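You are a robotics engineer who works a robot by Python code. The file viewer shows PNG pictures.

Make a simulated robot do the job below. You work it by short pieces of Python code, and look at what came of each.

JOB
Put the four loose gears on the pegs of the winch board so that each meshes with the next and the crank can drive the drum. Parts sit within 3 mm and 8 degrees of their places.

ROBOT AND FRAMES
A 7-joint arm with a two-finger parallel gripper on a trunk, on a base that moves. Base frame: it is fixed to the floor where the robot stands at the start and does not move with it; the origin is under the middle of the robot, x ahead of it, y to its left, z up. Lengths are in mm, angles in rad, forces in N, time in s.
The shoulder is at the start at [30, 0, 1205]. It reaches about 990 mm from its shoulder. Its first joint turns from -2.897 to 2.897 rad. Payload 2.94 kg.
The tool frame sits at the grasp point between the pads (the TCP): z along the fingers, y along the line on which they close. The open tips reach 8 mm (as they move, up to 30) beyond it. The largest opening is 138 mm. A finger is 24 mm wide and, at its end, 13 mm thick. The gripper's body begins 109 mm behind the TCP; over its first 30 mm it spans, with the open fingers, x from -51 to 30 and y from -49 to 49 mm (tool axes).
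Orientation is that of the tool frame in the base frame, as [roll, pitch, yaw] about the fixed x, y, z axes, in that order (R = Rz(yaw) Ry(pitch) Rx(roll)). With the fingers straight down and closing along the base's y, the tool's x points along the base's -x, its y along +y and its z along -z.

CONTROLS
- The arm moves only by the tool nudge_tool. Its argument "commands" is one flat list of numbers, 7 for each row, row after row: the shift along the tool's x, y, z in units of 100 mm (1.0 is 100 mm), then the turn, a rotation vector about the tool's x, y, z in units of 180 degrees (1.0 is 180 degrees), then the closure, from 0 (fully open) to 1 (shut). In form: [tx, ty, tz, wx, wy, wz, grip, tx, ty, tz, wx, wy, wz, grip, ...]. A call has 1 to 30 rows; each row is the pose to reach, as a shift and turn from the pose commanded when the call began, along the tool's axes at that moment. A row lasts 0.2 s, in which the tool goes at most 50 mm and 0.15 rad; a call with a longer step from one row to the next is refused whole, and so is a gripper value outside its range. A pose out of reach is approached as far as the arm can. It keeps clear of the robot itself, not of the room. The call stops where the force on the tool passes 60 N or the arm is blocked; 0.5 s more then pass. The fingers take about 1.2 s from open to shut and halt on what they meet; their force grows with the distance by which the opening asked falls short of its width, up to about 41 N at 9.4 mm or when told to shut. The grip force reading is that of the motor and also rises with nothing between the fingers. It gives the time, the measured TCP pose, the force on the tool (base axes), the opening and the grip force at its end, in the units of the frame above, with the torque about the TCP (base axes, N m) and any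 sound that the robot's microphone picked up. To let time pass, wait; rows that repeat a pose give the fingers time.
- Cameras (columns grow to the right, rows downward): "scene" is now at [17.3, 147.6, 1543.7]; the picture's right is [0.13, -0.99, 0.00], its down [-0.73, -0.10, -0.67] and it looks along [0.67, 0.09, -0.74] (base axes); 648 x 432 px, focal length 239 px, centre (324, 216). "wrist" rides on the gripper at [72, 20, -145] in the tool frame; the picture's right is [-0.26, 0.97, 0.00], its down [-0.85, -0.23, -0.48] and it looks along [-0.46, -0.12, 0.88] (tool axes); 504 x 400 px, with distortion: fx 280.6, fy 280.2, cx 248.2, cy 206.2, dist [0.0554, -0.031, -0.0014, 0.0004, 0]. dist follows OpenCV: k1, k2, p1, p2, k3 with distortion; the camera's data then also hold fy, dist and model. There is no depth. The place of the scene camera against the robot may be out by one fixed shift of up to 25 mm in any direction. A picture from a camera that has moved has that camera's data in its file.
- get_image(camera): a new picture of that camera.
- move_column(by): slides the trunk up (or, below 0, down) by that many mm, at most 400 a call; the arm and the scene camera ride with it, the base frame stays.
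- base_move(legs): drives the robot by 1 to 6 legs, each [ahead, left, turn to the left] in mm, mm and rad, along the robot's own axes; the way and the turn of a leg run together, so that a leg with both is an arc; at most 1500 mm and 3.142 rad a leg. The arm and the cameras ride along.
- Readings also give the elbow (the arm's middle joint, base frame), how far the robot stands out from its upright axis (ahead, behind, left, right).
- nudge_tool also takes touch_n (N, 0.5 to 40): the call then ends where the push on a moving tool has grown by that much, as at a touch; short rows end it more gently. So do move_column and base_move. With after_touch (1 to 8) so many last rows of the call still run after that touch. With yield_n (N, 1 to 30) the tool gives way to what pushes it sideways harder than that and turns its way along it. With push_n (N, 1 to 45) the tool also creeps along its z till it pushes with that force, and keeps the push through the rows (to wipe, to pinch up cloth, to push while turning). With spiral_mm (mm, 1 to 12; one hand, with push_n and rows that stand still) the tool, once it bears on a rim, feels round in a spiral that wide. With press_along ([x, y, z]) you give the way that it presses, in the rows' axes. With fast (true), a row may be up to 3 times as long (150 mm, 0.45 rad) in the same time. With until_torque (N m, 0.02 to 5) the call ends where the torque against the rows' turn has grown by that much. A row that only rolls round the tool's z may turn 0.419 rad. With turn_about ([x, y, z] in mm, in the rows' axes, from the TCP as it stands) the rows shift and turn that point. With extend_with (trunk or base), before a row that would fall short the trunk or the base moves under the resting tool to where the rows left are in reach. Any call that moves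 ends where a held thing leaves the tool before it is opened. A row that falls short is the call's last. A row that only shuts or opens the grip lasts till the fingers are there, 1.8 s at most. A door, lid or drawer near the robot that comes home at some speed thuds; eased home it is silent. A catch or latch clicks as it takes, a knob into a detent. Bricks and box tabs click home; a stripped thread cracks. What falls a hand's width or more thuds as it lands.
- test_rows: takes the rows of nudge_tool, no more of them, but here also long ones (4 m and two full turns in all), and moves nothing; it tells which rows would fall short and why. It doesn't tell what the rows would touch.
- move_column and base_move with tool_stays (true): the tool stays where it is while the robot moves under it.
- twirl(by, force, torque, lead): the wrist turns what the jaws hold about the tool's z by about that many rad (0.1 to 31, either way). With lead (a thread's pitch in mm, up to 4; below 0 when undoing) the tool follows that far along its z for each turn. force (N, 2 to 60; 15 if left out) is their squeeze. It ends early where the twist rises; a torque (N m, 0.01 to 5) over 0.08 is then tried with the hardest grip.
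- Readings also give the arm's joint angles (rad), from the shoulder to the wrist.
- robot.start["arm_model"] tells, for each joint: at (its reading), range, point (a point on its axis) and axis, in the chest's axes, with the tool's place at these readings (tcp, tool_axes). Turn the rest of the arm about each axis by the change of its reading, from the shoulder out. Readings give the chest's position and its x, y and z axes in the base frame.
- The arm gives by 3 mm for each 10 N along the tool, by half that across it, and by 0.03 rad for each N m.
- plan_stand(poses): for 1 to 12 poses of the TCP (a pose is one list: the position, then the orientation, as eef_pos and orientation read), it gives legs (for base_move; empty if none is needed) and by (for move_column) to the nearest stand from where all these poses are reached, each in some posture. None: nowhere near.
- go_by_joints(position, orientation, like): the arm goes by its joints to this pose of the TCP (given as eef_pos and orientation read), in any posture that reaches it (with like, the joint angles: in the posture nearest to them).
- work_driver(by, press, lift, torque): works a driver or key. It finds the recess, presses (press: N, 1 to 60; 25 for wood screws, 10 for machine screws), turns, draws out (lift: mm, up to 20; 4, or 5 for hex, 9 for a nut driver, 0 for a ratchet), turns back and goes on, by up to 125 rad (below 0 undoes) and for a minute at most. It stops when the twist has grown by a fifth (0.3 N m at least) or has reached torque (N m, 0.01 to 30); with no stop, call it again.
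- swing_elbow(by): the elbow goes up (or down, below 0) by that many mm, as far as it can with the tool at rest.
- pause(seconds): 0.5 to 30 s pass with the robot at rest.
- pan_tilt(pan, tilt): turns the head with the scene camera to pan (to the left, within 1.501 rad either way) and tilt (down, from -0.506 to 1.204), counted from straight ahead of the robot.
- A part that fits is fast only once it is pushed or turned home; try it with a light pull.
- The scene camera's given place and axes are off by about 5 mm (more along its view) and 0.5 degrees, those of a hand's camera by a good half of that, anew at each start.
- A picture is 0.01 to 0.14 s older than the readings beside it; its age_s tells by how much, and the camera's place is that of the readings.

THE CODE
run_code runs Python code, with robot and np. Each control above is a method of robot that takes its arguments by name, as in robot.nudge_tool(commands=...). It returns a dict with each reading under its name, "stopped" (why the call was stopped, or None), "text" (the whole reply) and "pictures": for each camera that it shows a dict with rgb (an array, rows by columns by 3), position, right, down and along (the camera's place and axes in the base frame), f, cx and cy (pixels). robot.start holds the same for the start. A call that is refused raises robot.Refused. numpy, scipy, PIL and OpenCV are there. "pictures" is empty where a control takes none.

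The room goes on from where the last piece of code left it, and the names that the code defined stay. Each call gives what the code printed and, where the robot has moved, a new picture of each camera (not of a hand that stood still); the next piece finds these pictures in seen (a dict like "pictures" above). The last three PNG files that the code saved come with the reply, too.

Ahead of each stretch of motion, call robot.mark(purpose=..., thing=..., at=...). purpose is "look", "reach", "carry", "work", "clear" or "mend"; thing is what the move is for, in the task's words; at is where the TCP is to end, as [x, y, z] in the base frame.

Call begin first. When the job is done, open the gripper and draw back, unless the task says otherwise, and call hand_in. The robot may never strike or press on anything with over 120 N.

Request:
begin()

```text
The code runs in /workdir/runs/start0.
time: 0.0
eef_pos: [402.6, 159.0, 1054.6]
orientation: [-3.14, -0.002, -3.141]
ft_force: [0.5, -0.6, -0.7]
ft_torque: [0.0, 0.0, -0.01]
gripper_width: 138.1
finger_force: 0.1
joint angles: [-0.321, 0.267, 0.093, 2.066, -0.033, 0.81, 0.435]
elbow: [150.8, 43.3, 1539.7]
trunk travel left (down, up): [-425.0, 29.0]
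robot x, y, heading: [2.6, -1.3, 0.001]
stands out: [454.0, 283.0, 283.0, 283.0]
chest position: [-0.4, -0.5, 1204.8]
chest axes: [[1.0, 0.0, 0.0], [0.0, 1.0, 0.0], [0.0, 0.0, 1.0]]
head pan, tilt: [0.129, 0.834]
at 0 s; pictures: scene, wrist
```

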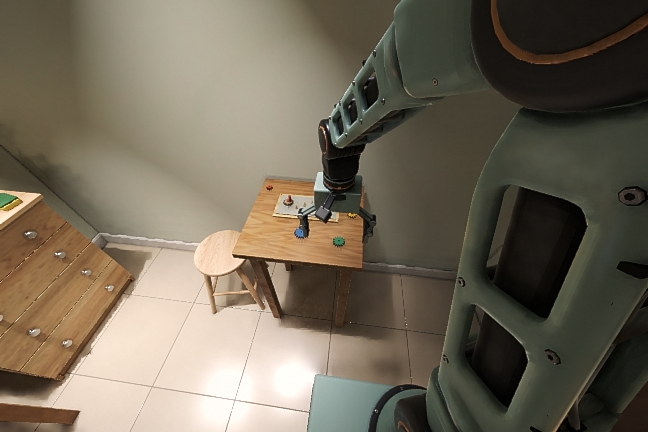

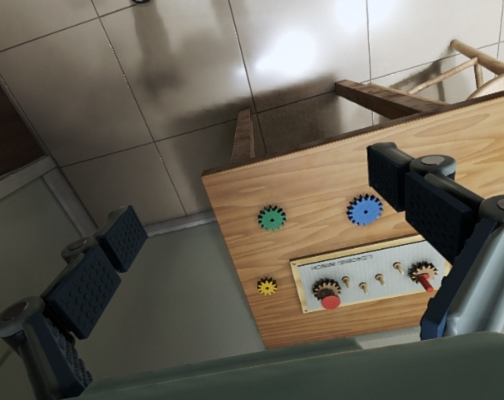

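```python
import numpy as np, cv2
from PIL import Image
s=robot.start
print({k:v for k,v in s.items() if k not in('pictures','text')})
for c,p in s['pictures'].items():
    print(c,{k:v for k,v in p.items() if k!='rgb'})
def crop(p,box,sc,name):
    im=Image.fromarray(p['rgb']).crop(box)
    im=im.resize((im.width*sc,im.height*sc),Image.LANCZOS); im.save(name)
crop(s['pictures']['scene'],(220,160,390,290),6,'a.png')
crop(s['pictures']['wrist'],(220,160,504,360),4,'b.png')
```

```text
{'stopped': None, 'time': 0.0, 'eef_pos': [402.6, 159.0, 1054.6], 'orientation': [-3.14, -0.002, -3.141], 'ft_force': [0.5, -0.6, -0.7], 'ft_torque': [0.0, 0.0, -0.01], 'gripper_width': 138.1, 'finger_force': 0.1, 'joint angles': [-0.321, 0.267, 0.093, 2.066, -0.033, 0.81, 0.435], 'elbow': [150.8, 43.3, 1539.7], 'trunk travel left (down, up)': [-425.0, 29.0], 'robot x, y, heading': [2.6, -1.3, 0.001], 'stands out': [454.0, 283.0, 283.0, 283.0], 'chest position': [-0.4, -0.5, 1204.8], 'chest axes': [[1.0, 0.0, 0.0], [0.0, 1.0, 0.0], [0.0, 0.0, 1.0]], 'head pan, tilt': [0.129, 0.834], 'arm_model': {'at': [-0.32166, 0.26704, 0.0925, 2.0656, -0.03351, 0.81036, 0.43389], 'range': [[-2.86234, 2.86234], [-1.46608, 2.05949], [-2.56563, 2.56563], [0.03491, 2.56563], [-2.86234, 2.86234], [-2.00713, 2.00713], [-3.00197, 3.00197]], 'point': [[30.0, 0.0, -140.0], [30.0, 0.0, 0.0], [57.0, 9.0, 104.2], [150.3, 43.4, 338.3], [245.7, 86.4, 285.8], [402.2, 159.0, 121.8], [402.2, 159.0, 51.8]], 'axis': [[0.0, 0.0, -1.0], [-0.3162, 0.9487, 0.0], [0.2503, 0.0834, 0.9646], [-0.3994, 0.9164, 0.0244], [0.6573, 0.3048, -0.6892], [-0.4206, 0.9072, 0.0001], [0.0, 0.0002, -1.0]], 'slides': [False, False, False, False, False, False, False], 'tcp': [402.2, 159.0, -150.2], 'tool_axes': [[-1.0, -0.0001, 0.0], [-0.0001, 1.0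, 0.0002], [0.0, 0.0002, -1.0]]}}
scene {'position': array([  17.3,  147.6, 1543.7]), 'right': array([ 0.1283, -0.9917,  0.    ]), 'down': array([-0.7347, -0.095 , -0.6717]), 'along': array([ 0.6661,  0.0862, -0.7409]), 'f': 239.0, 'cx': 324.0, 'cy': 216.0, 'age_s': 0.048}
wrist {'position': array([ 331.8,  179.1, 1198.7]), 'right': array([ 0.2622,  0.965 , -0.0012]), 'down': array([ 0.8485, -0.23  ,  0.4766]), 'along': array([ 0.4596, -0.1261, -0.8791]), 'f': 280.6, 'cx': 248.2, 'cy': 206.2, 'fy': 280.2, 'dist': array([ 0.0554, -0.031 , -0.0014,  0.0004,  0.    ]), 'model': 'radial', 'age_s': 0.019}
at 0 s; pictures: a.png, b.png
```

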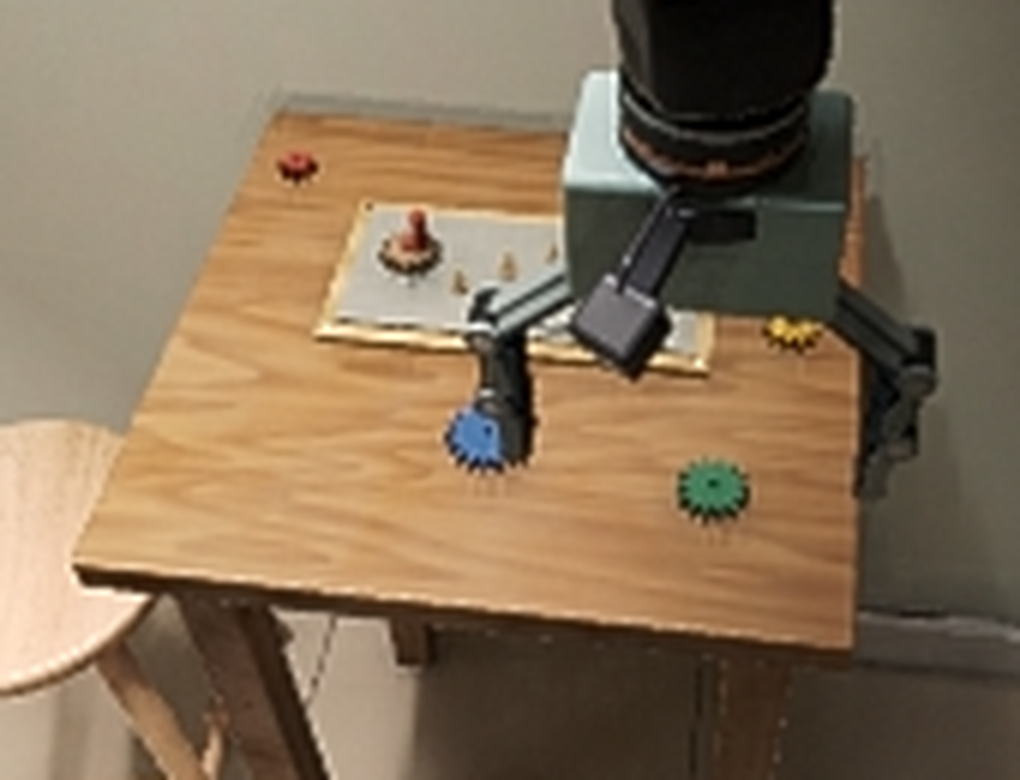

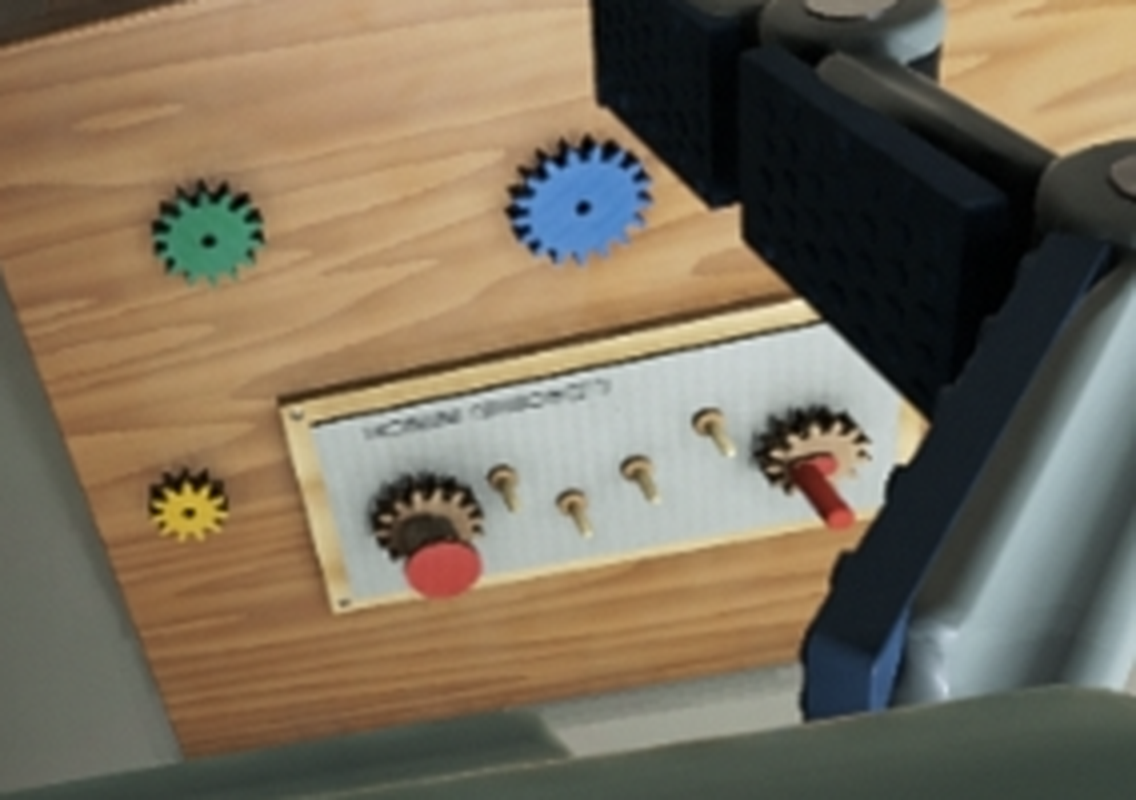

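```python
def ray(p,u,v):
    if 'dist' in p:
        K=np.array([[p['f'],0,p['cx']],[0,p['fy'],p['cy']],[0,0,1]])
        x,y=cv2.undistortPoints(np.array([[[u,v]]],float),K,np.array(p['dist']))[0,0]
    else: x,y=(u-p['cx'])/p['f'],(v-p['cy'])/p['f']
    d=x*np.array(p['right'])+y*np.array(p['down'])+np.array(p['along'])
    return np.array(p['position'],float),d/np.linalg.norm(d)
def proj(p,P):
    P=np.atleast_2d(P)-p['position']
    R=np.array([p['right'],p['down'],p['along']])
    q=P@R.T; x=q[:,0]/q[:,2]; y=q[:,1]/q[:,2]
    if 'dist' in p:
        k1,k2,p1,p2,k3=p['dist']; r2=x*x+y*y; g=1+k1*r2+k2*r2*r2+k3*r2**3
        x,y=x*g+2*p1*x*y+p2*(r2+2*x*x), y*g+p1*(r2+2*y*y)+2*p2*x*y
        return np.c_[p['f']*x+p['cx'],p['fy']*y+p['cy']]
    return np.c_[p['f']*x+p['cx'],p['f']*y+p['cy']]
def onz(p,u,v,z):
    o,d=ray(p,u,v); return o+d*(z-o[2])/d[2]
def tri(rs):
    A=np.zeros((3,3));b=np.zeros(3)
    for o,d in rs:
        M=np.eye(3)-np.outer(d,d);A+=M;b+=M@o
    P=np.linalg.solve(A,b)
    return P,[round(float(np.linalg.norm(np.cross(P-o,d))),1) for o,d in rs]
S0=s['pictures']['scene'];W0=s['pictures']['wrist']
sa=lambda x,y:(x/6+220-.5,y/6+160-.5); wb=lambda x,y:(x/4+220-.5,y/4+160-.5)
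for n,a,b in [('green',(713,485),(208,241)),('blue',(487,432),(583,208)),('yellow',(793,325),(188,513)),('crank top',(417,214),(840,517)),('corner',(710,368),(279,400)),('peg1 top',(459,272),(730,452)),('peg2 top',(507,254),(655,498))]:
    print(n,tri([ray(S0,*sa(*a)),ray(W0,*wb(*b))]))
print('tablecorner',tri([ray(S0,*sa(852,648)),ray(W0,202,177)]))
```

```text
green (array([561.19621113, 158.33174266, 815.3400511 ]), [6.1, 6.1])
blue (array([679.17178853, 339.67534769, 684.01112069]), [2.3, 2.3])
yellow (array([642.29539376, 122.76087333, 878.57030378]), [1.3, 1.3])
crank top (array([814.10481657, 413.65866622, 783.93705548]), [3.7, 3.7])
corner (array([562.06196335, 169.36731727, 921.34147739]), [1.2, 1.2])
peg1 top (array([786.51772338, 376.66063243, 754.61371621]), [5.4, 5.4])
peg2 top (array([821.83282269, 344.78100701, 743.22180912]), [5.6, 5.6])
tablecorner (array([475.95451168,  66.19154173, 781.04652038]), [5.2, 5.2])
at 0 s; pictures: none, as the robot has not moved
```

```python
crop(S0,(180,160,420,400),4,'a.png')
crop(W0,(190,60,504,200),4,'b.png')
for z in (680,720,760,800):
    print(z)
    for n,a,b in [('green',(713,485),(208,241)),('blue',(487,432),(583,208)),('yellow',(793,325),(188,513)),('corner',(710,368),(279,400))]:
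        print('  ',n,onz(S0,*sa(*a),z).round(),onz(W0,*wb(*b),z).round())
    print('  red',onz(S0,*sa(297,162),z).round(),' table',[onz(S0,*sa(*a),z).round()[:2] for a in [(852,648),(75,566),(277,113),(868,160)]])
```

```text
680
   green [657. 166. 680.] [648. 144. 680.]
   blue [684. 342. 680.] [680. 339. 680.]
   yellow [827. 115. 680.] [838.  88. 680.]
   corner [771. 178. 680.] [765. 160. 680.]
  red [972. 576. 680.]  table [array([532.,  60.]), array([527., 609.]), array([1038.,  614.]), array([1042.,   57.])]
720
   green [627. 165. 720.] [624. 147. 720.]
   blue [654. 333. 720.] [653. 327. 720.]
   yellow [789. 117. 720.] [799.  95. 720.]
   corner [736. 177. 720.] [732. 162. 720.]
  red [928. 556. 720.]  table [array([508.,  64.]), array([504., 588.]), array([991., 593.]), array([994.,  62.])]
760
   green [597. 164. 760.] [599. 150. 760.]
   blue [623. 324. 760.] [626. 314. 760.]
   yellow [752. 118. 760.] [760. 102. 760.]
   corner [701. 176. 760.] [698. 163. 760.]
  red [884. 536. 760.]  table [array([484.,  68.]), array([480., 567.]), array([944., 571.]), array([947.,  66.])]
800
   green [568. 163. 800.] [575. 152. 800.]
   blue [592. 315. 800.] [599. 302. 800.]
   yellow [714. 120. 800.] [721. 109. 800.]
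   corner [667. 174. 800.] [665. 164. 800.]
  red [839. 516. 800.]  table [array([461.,  72.]), array([457., 545.]), array([896., 550.]), array([899.,  70.])]
at 0 s; pictures: a.png, b.png
```

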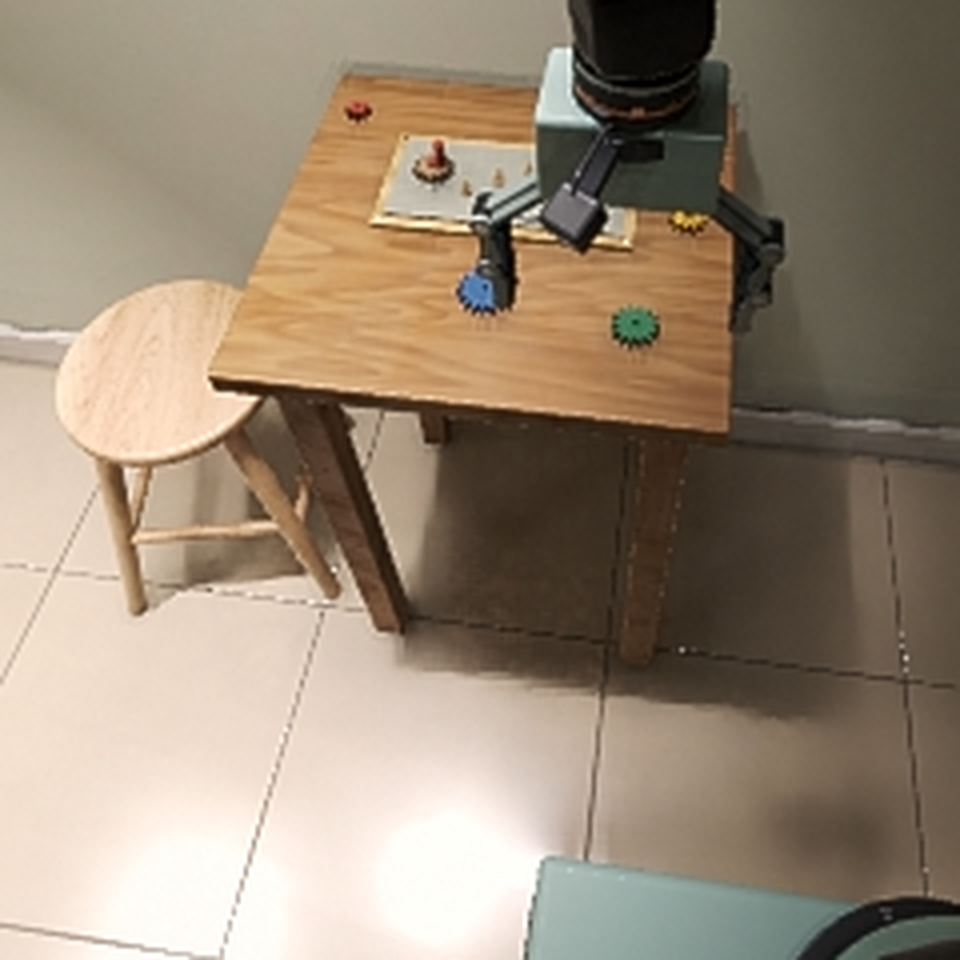

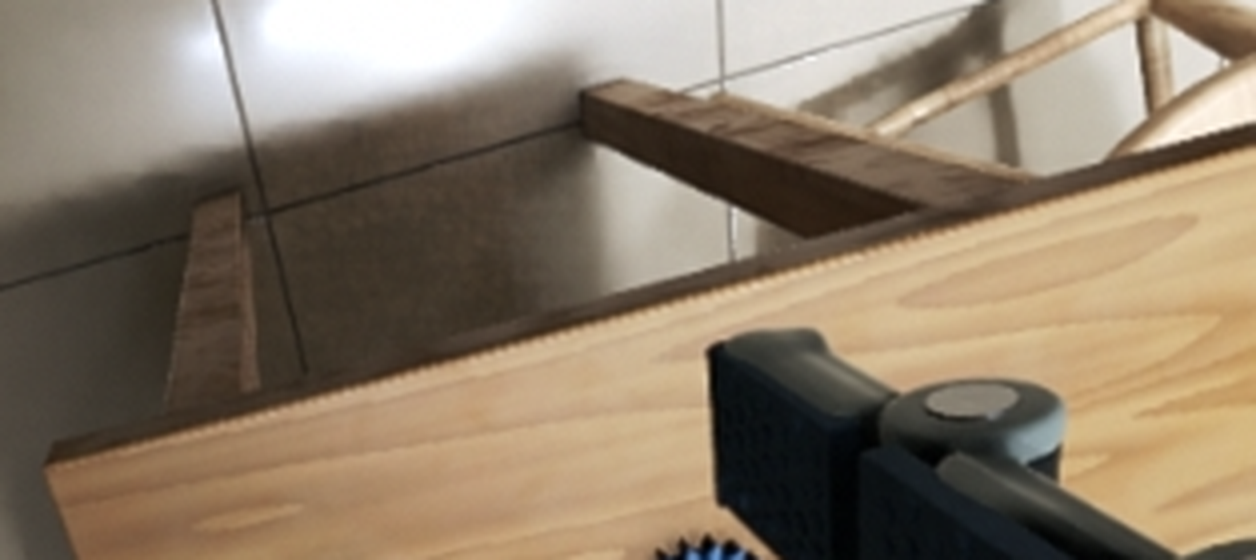

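```python
sc=lambda x,y:(x/4+180-.5,y/4+160-.5); wc=lambda x,y:(x/4+190-.5,y/4+60-.5)
for n,a in [('RF l',(620,663)),('RF r',(653,665)),('LF r',(404,634)),('LF l',(376,630)),('LB r',(447,443)),('stool1',(333,598)),('stool2',(137,613)),('wall',(800,447))]:
    print(n,onz(S0,*sc(*a),0).round())
for n,a in [('RF l',(240,190)),('RF r',(194,205)),('LF r',(583,90)),('LF l',(625,79))]:
    print(n,onz(W0,*wc(*a),0).round())
for z in (200,250,300,350): print('base corner',z,onz(S0,*sc(543,857),z).round())
for z in (700,720,740,760,780): print(z,onz(W0,*wc(47,466),z).round(),onz(W0,*wc(1256,148),z).round(),onz(W0,*wb(185,757),z).round())
```

```text
RF l [512. 146.   0.]
RF r [516.  96.   0.]
LF r [512. 487.   0.]
LF l [512. 533.   0.]
LB r [850. 494.   0.]
stool1 [552. 615.   0.]
stool2 [489. 918.   0.]
wall [ 923. -138.    0.]
RF l [518. 132.   0.]
RF r [520.  83.   0.]
LF r [519. 476.   0.]
LF l [520. 516.   0.]
base corner 200 [218. 215. 200.]
base corner 250 [210. 213. 250.]
base corner 300 [203. 210. 300.]
base corner 350 [195. 208. 350.]
700 [506.  38. 700.] [505. 563. 700.] [1036.   37.  700.]
720 [499.  44. 720.] [498. 547. 720.] [1008.   43.  720.]
740 [492.  50. 740.] [491. 532. 740.] [980.  48. 740.]
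760 [485.  55. 760.] [484. 517. 760.] [952.  54. 760.]
780 [478.  61. 780.] [478. 501. 780.] [923.  60. 780.]
at 0 s; pictures: none, as the robot has not moved
```

```python
zt=750
def rect(p,z,x0,x1,y0,y1,res,name=None):
    # top view: picture up = +x, picture left = +y
    xs=np.arange(x1,x0,-res); ys=np.arange(y1,y0,-res)
    X,Y=np.meshgrid(xs,ys,indexing='ij')
    uv=proj(p,np.c_[X.ravel(),Y.ravel(),np.full(X.size,z)]).astype(np.float32)
    im=cv2.remap(p['rgb'],uv[:,0].reshape(X.shape),uv[:,1].reshape(X.shape),cv2.INTER_CUBIC)
    if name: Image.fromarray(im).save(name)
    return im
rect(W0,762,560,880,60,500,0.35,'a.png')
pts={'crank':(812,452),'p1':(708,420),'p2':(637,466),'p3':(571,500),'p4':(502,476),'drum':(427,522)}
P={k:onz(W0,*wb(*v),770 if k[0]=='p' else 780) for k,v in pts.items()}
ks=list(P)
for k in ks: print(k,P[k].round(1))
for a,b in zip(ks,ks[1:]): print(a,b,np.linalg.norm((P[a]-P[b])[:2]).round(1))
poses=[[605,152,760,np.pi,0,np.pi/2],[632,317,760,np.pi,0,np.pi/2],[770,100,760,np.pi,0,np.pi/2],[895,528,760,np.pi,0,np.pi/2],[895,528,850,np.pi,0,np.pi/2],[790,300,780,np.pi,0,np.pi/2],[790,300,880,np.pi,0,np.pi/2]]
print(robot.plan_stand(poses=poses))
```

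```text
crank [777.  401.9 780. ]
p1 [754.4 359.7 770. ]
p2 [775.7 325.7 770. ]
p3 [790.4 292.7 770. ]
p4 [765.6 261.2 770. ]
drum [776.7 219.9 780. ]
crank p1 47.8
p1 p2 40.1
p2 p3 36.1
p3 p4 40.1
p4 drum 42.7
{'stopped': None, 'text': 'legs: [[225.0, 375.0, 0.0]]\nby: -100.0', 'legs': [[225.0, 375.0, 0.0]], 'by': -100.0, 'pictures': {}}
at 0 s; pictures: scene, wrist, a.png
```

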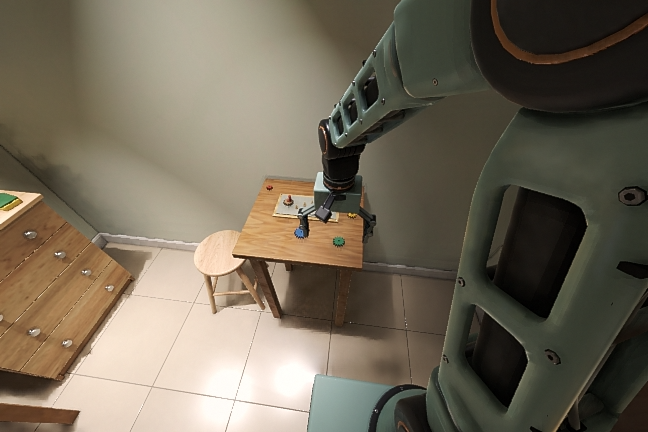

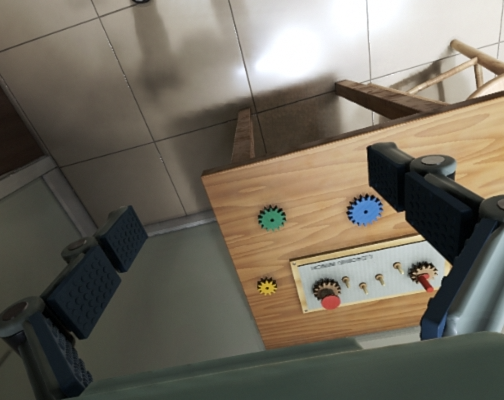

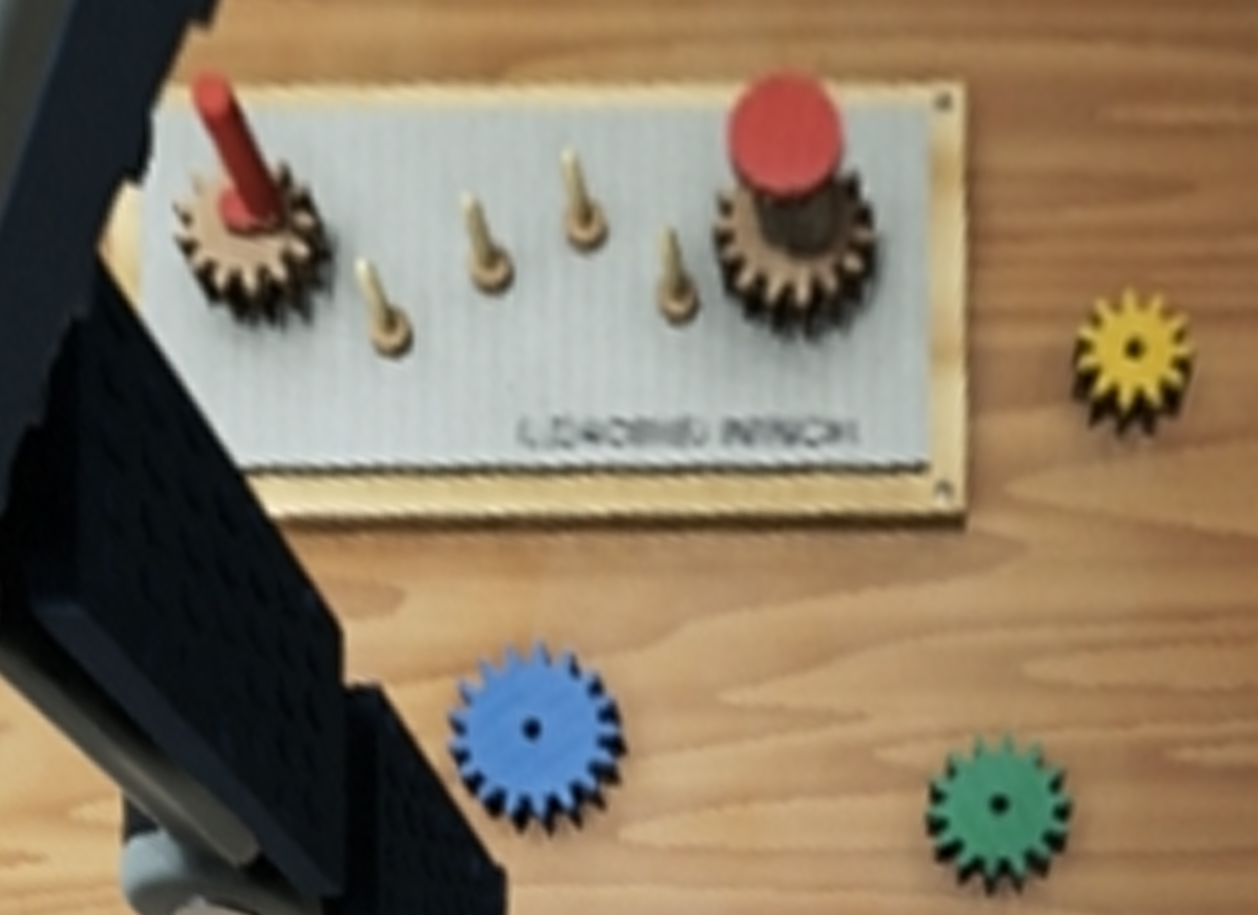

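```python
from scipy.spatial.transform import Rotation as Rot
LOG=[]  # (tag, reading, wrist picture)
def show(r):
    print({k:r[k] for k in r if k not in('pictures','text','chest axes')})
def keep(tag,r):
    global last
    last=r
    w=robot.get_image(camera='wrist')['pictures']['wrist']
    LOG.append((tag,{k:v for k,v in r.items() if k!='pictures'},w)); return w
LOG.append(('start',{k:v for k,v in s.items() if k!='pictures'},W0))
robot.mark(purpose='reach',thing='yellow gear',at=[770,100,765])
r=robot.base_move(legs=[[228,360,0]]); show(r); keep('base',r)
r=robot.move_column(by=-120); show(r); w=keep('col',r)
print({k:v for k,v in w.items() if k!='rgb'})
```

```text
{'stopped': None, 'time': 3.8, 'eef_pos': [626.9, 522.3, 1054.8], 'orientation': [3.141, 0.0, -3.137], 'ft_force': [1.2, 0.1, 0.2], 'ft_torque': [-0.01, 0.0, 0.07], 'gripper_width': 138.1, 'finger_force': 0.1, 'joint angles': [-0.321, 0.267, 0.093, 2.065, -0.033, 0.81, 0.435], 'elbow': [372.2, 408.2, 1541.2], 'trunk travel left (down, up)': [-425.0, 29.0], 'robot x, y, heading': [225.1, 363.1, 0.004], 'stands out': [454.0, 283.0, 283.0, 283.0], 'chest position': [223.8, 362.9, 1205.3], 'head pan, tilt': [0.129, 0.834]}
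{'stopped': None, 'time': 5.9, 'eef_pos': [626.9, 523.4, 933.9], 'orientation': [3.141, 0.0, -3.137], 'ft_force': [0.4, 0.9, -0.5], 'ft_torque': [0.01, 0.02, -0.03], 'gripper_width': 138.1, 'finger_force': 0.1, 'joint angles': [-0.319, 0.269, 0.094, 2.068, -0.035, 0.805, 0.435], 'elbow': [376.8, 407.7, 1423.5], 'trunk travel left (down, up)': [-305.0, 149.0], 'robot x, y, heading': [225.3, 363.4, 0.004], 'stands out': [454.0, 283.0, 283.0, 283.0], 'chest position': [224.1, 363.4, 1085.6], 'head pan, tilt': [0.129, 0.834]}
{'position': array([ 555. ,  542.7, 1080. ]), 'right': array([2.586e-01, 9.659e-01, 8.000e-04]), 'down': array([ 0.8488, -0.2276,  0.4772]), 'along': array([ 0.4611, -0.1227, -0.8789]), 'f': 280.6, 'cx': 248.2, 'cy': 206.2, 'fy': 280.2, 'dist': array([ 0.0554, -0.031 , -0.0014,  0.0004,  0.    ]), 'model': 'radial', 'age_s': 0.046}
at 6 s; pictures: scene, wrist
```

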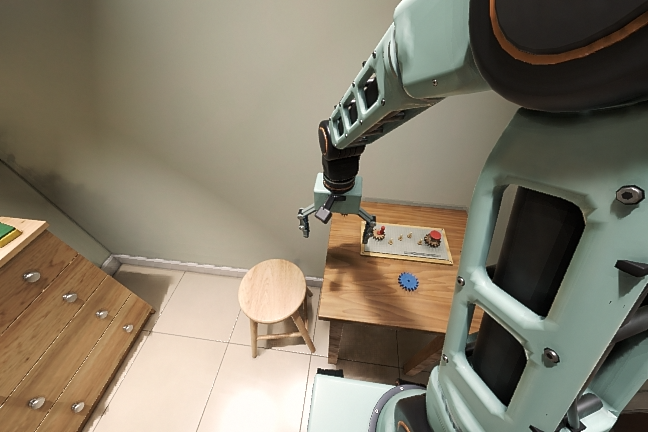

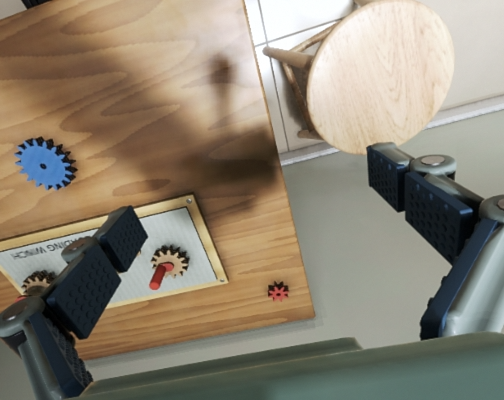

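```python
W1=LOG[1][2];W2=LOG[2][2]
crop(W2,(0,120,320,340),4,'a.png'); crop(W1,(0,120,320,340),4,'b.png')
crop(seen['scene'],(340,200,480,310),8,'c.png')
```

```text
at 6 s; pictures: a.png, b.png, c.png
```

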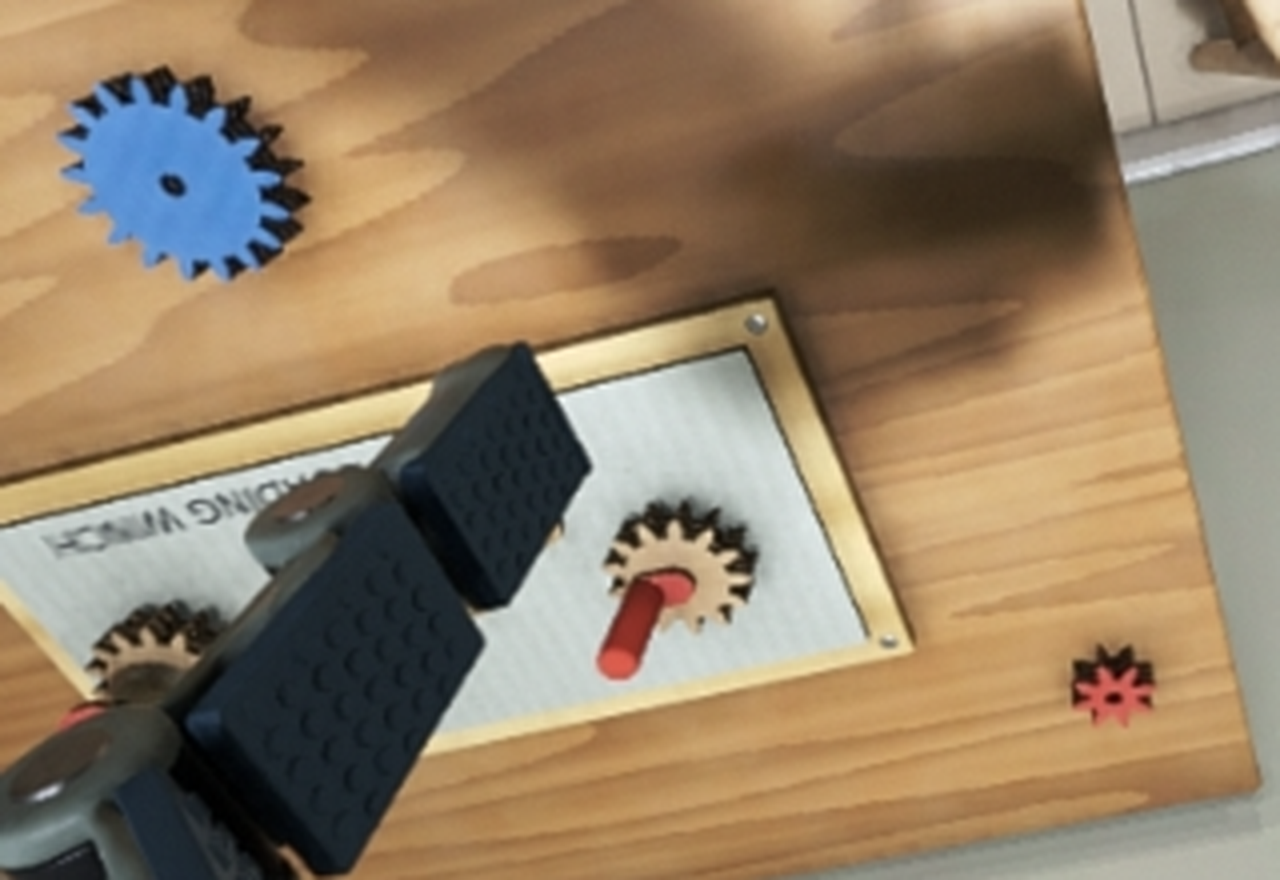

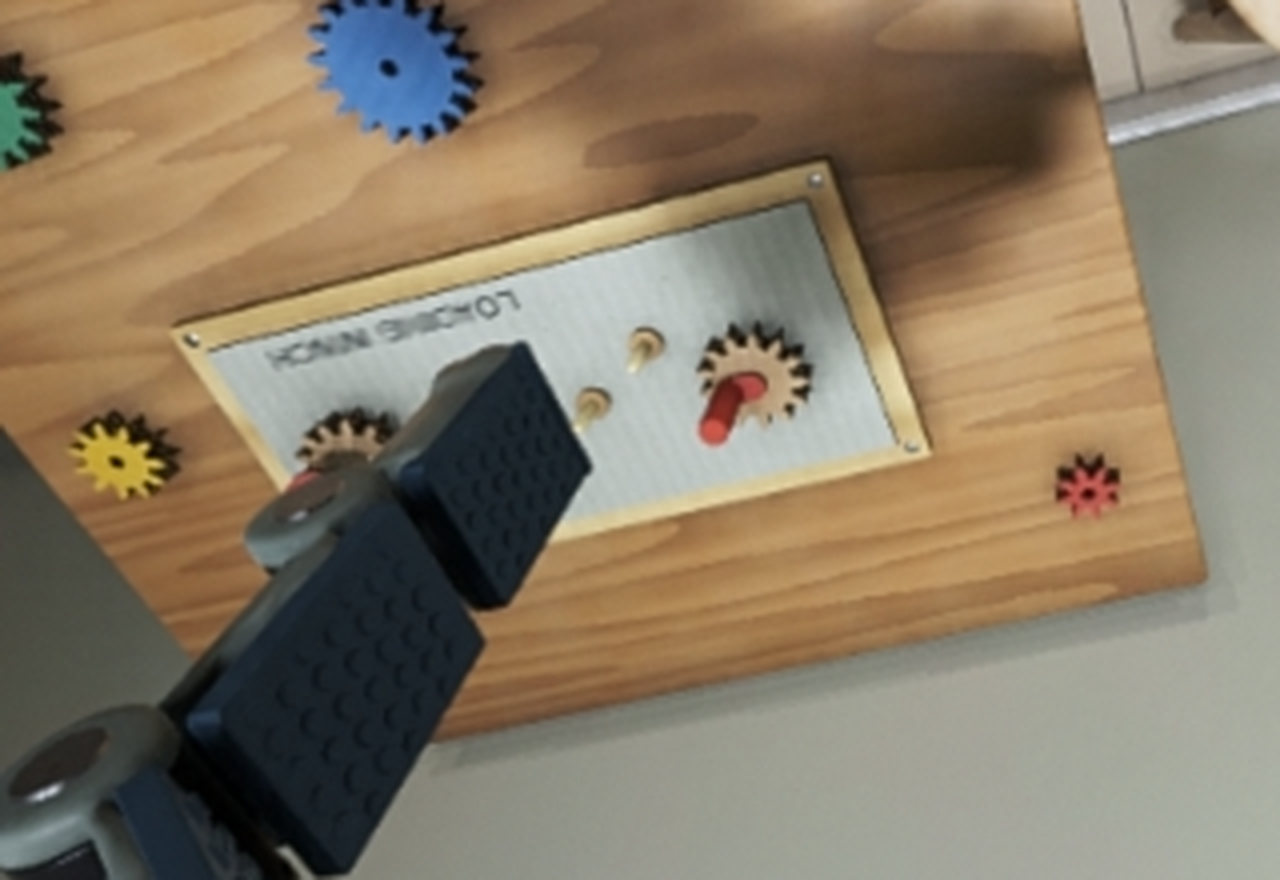

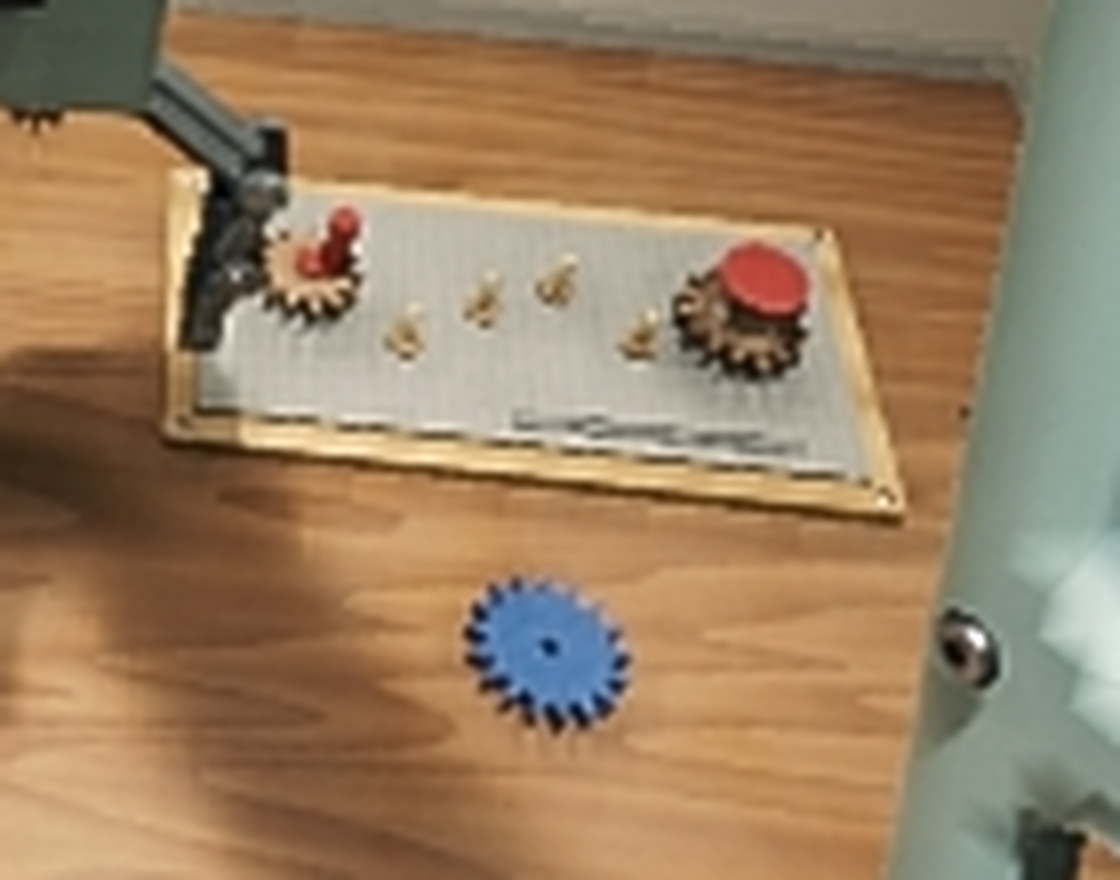

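```python
wd=lambda x,y:(x/4-.5,y/4+120-.5)
T={'blue':[(W0,wb(583,208)),(W1,wd(388,68)),(W2,wd(173,185))],
'yellow':[(W0,wb(188,513)),(W1,wd(117,463))],
'red':[(W1,wd(1089,493)),(W2,wd(1114,698)),(S0,sa(297,162))],
'crank top':[(W0,wb(840,517)),(W1,wd(713,432)),(W2,wd(619,662))],
'screw':[(W0,wb(296,414)),(W1,wd(193,341))],
'screwL':[(W1,wd(816,180)),(W2,wd(757,322))],
'p1 tip':[(W0,wb(731,455)),(W1,wd(632,372))],
'p1 base':[(W0,wb(708,423)),(W1,wd(646,345))],
'p2 base':[(W0,wb(637,468)),(W1,wd(593,405))],
'tablecorner':[(W1,wd(1208,580)),(W2,wd(1260,790))]}
for k,v in T.items():
    P,e=tri([ray(p,*uv) for p,uv in v]); print(k,P.round(1),e)
rect(W2,765,560,940,240,580,0.35,'a.png');
```

```text
blue [602.7 304.5 793.1] [1.1, 0.6, 0.6]
yellow [726.3 108.2 793.8] [0.4, 0.4]
red [832.3 509.8 811.4] [4.1, 0.8, 4.3]
crank top [750.7 380.4 841.9] [0.2, 0.3, 0.4]
screw [683.4 170.1 789.8] [0.1, 0.1]
screwL [682.3 437.1 788.1] [0.1, 0.1]
p1 tip [730.1 348.8 817.3] [0.3, 0.3]
p1 base [729.6 348.7 796.4] [0.5, 0.5]
p2 base [749.7 316.5 796.4] [0.2, 0.2]
tablecorner [920.3 549.  784.3] [0.3, 0.3]
at 6 s; pictures: a.png
```

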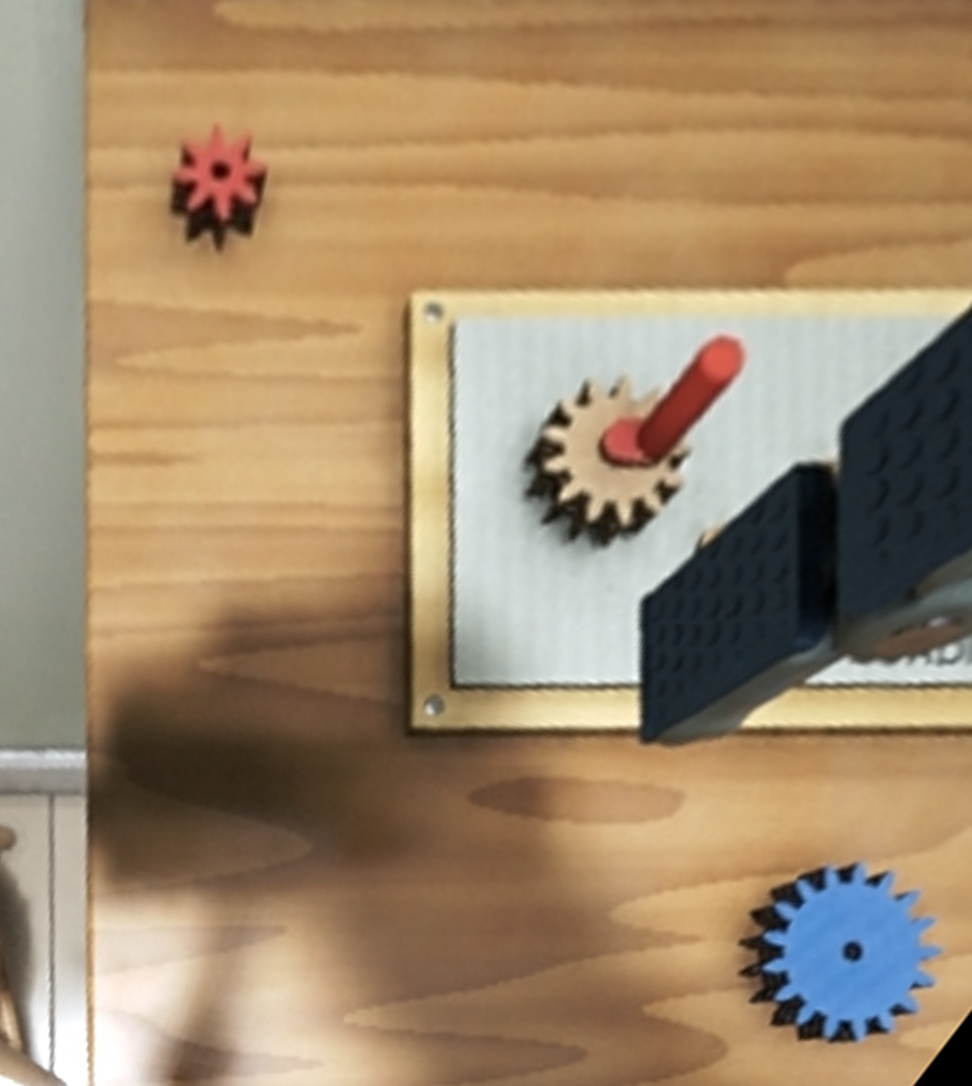

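```python
def Rof(r): return Rot.from_euler('xyz',r['orientation'])
def Rdown(yaw_deg): return Rot.from_euler('xyz',[np.pi,0,np.radians(yaw_deg)])
G=[0.0]
def gw(width): return float(np.clip(1-width/138.,0,1))
from scipy.interpolate import PchipInterpolator
def rows_to(wps,grip=None,step=40,astep=0.13,base=None,nmin=2,gspan=(0,1)):
    """wps: list of (pos, Rotation); smooth path from the present pose"""
    p0=np.array(last['eef_pos']) if base is None else base[0]; R0=Rof(last) if base is None else base[1]
    Q=[np.zeros(6)]+[np.r_[R0.inv().apply(np.array(p,float)-p0),(R0.inv()*R).as_rotvec()] for p,R in wps]
    Q=np.array(Q)
    d=np.array([max(np.linalg.norm(b[:3]-a[:3])/step,np.linalg.norm(b[3:]-a[3:])/astep,1e-6) for a,b in zip(Q,Q[1:])])
    t=np.r_[0,np.cumsum(d)]; f=PchipInterpolator(t,Q,axis=0)
    n=max(nmin,int(np.ceil(t[-1]))+1)
    while True:
        wts=np.ones(n)
        if n>=4: wts[0]=wts[-1]=0.5
        u=np.cumsum(wts)/wts.sum(); q=f(u*t[-1]); dq=np.diff(np.vstack([np.zeros(6),q]),axis=0)
        if np.linalg.norm(dq[:,:3],axis=1).max()<=min(49,step*1.15) and np.linalg.norm(dq[:,3:],axis=1).max()<=0.147: break
        n+=1
    g1=G[0] if grip is None else grip
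    gs=G[0]+(g1-G[0])*np.clip((u-gspan[0])/(gspan[1]-gspan[0]),0,1)
    return np.c_[q[:,:3]/100,q[:,3:]/np.pi,gs]
def go(wps,grip=None,tag='',step=40,astep=0.13,gspan=(0,1),nmin=2,base=None,**kw):
    rows=rows_to(wps,grip,step,astep,gspan=gspan,nmin=nmin,base=base)
    r=robot.nudge_tool(commands=[float(x) for x in rows.ravel()],**kw)
    G[0]=float(rows[-1,6]); keep(tag,r)
    print(tag,len(rows),'rows',{k:r[k] for k in('stopped','time','eef_pos','orientation','ft_force','ft_torque','gripper_width','finger_force','joint angles')})
    extra=[k for k in r if k not in s and k!='pictures']
    if extra: print({k:r[k] for k in extra})
    return r
rows=rows_to([([690,335,895],Rdown(100))])
print(robot.test_rows(commands=[float(x) for x in rows.ravel()])['text'])
robot.mark(purpose='reach',thing='yellow gear',at=[726,108,790])
r=go([([690,335,895],Rdown(100))],tag='board1')
```

```text
every row is in reach
board1 12 rows {'stopped': None, 'time': 8.7, 'eef_pos': [687.3, 333.2, 895.6], 'orientation': [-3.138, -0.004, 1.742], 'ft_force': [-0.1, -0.2, -0.9], 'ft_torque': [0.01, -0.01, 0.0], 'gripper_width': 138.1, 'finger_force': 0.1, 'joint angles': [-0.152, 0.424, -0.265, 1.993, 0.162, 0.749, 1.194]}
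{"joints allow a turn about the tool's z of": [2.618, -5.236]}
at 9 s; pictures: scene, wrist
```

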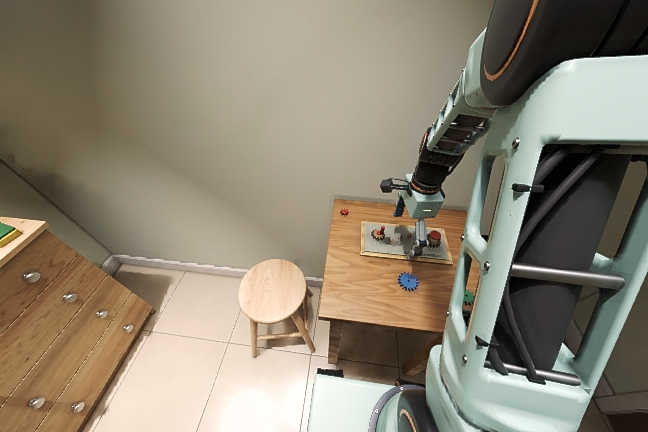

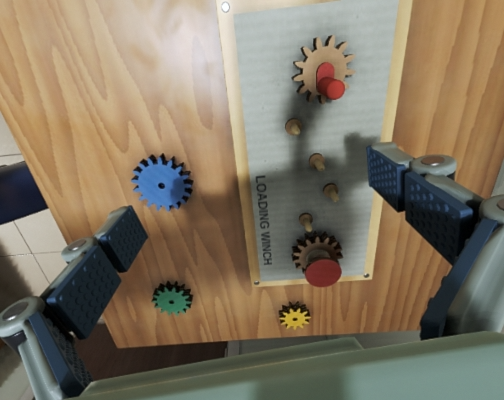

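```python
W3=LOG[3][2]
rect(W3,793,540,820,70,430,0.28,'a.png')
crop(W3,(260,20,380,180),7,'b.png'); crop(W3,(260,170,380,340),7,'c.png')
print({k:v for k,v in W3.items() if k!='rgb'})
```

```text
{'position': array([ 697.7,  408. , 1040.6]), 'right': array([ 0.9954, -0.0948, -0.0059]), 'down': array([-0.0808, -0.8768,  0.4739]), 'along': array([-0.05  , -0.4713, -0.8805]), 'f': 280.6, 'cx': 248.2, 'cy': 206.2, 'fy': 280.2, 'dist': array([ 0.0554, -0.031 , -0.0014,  0.0004,  0.    ]), 'model': 'radial', 'age_s': 0.02}
at 9 s; pictures: a.png, b.png, c.png
```

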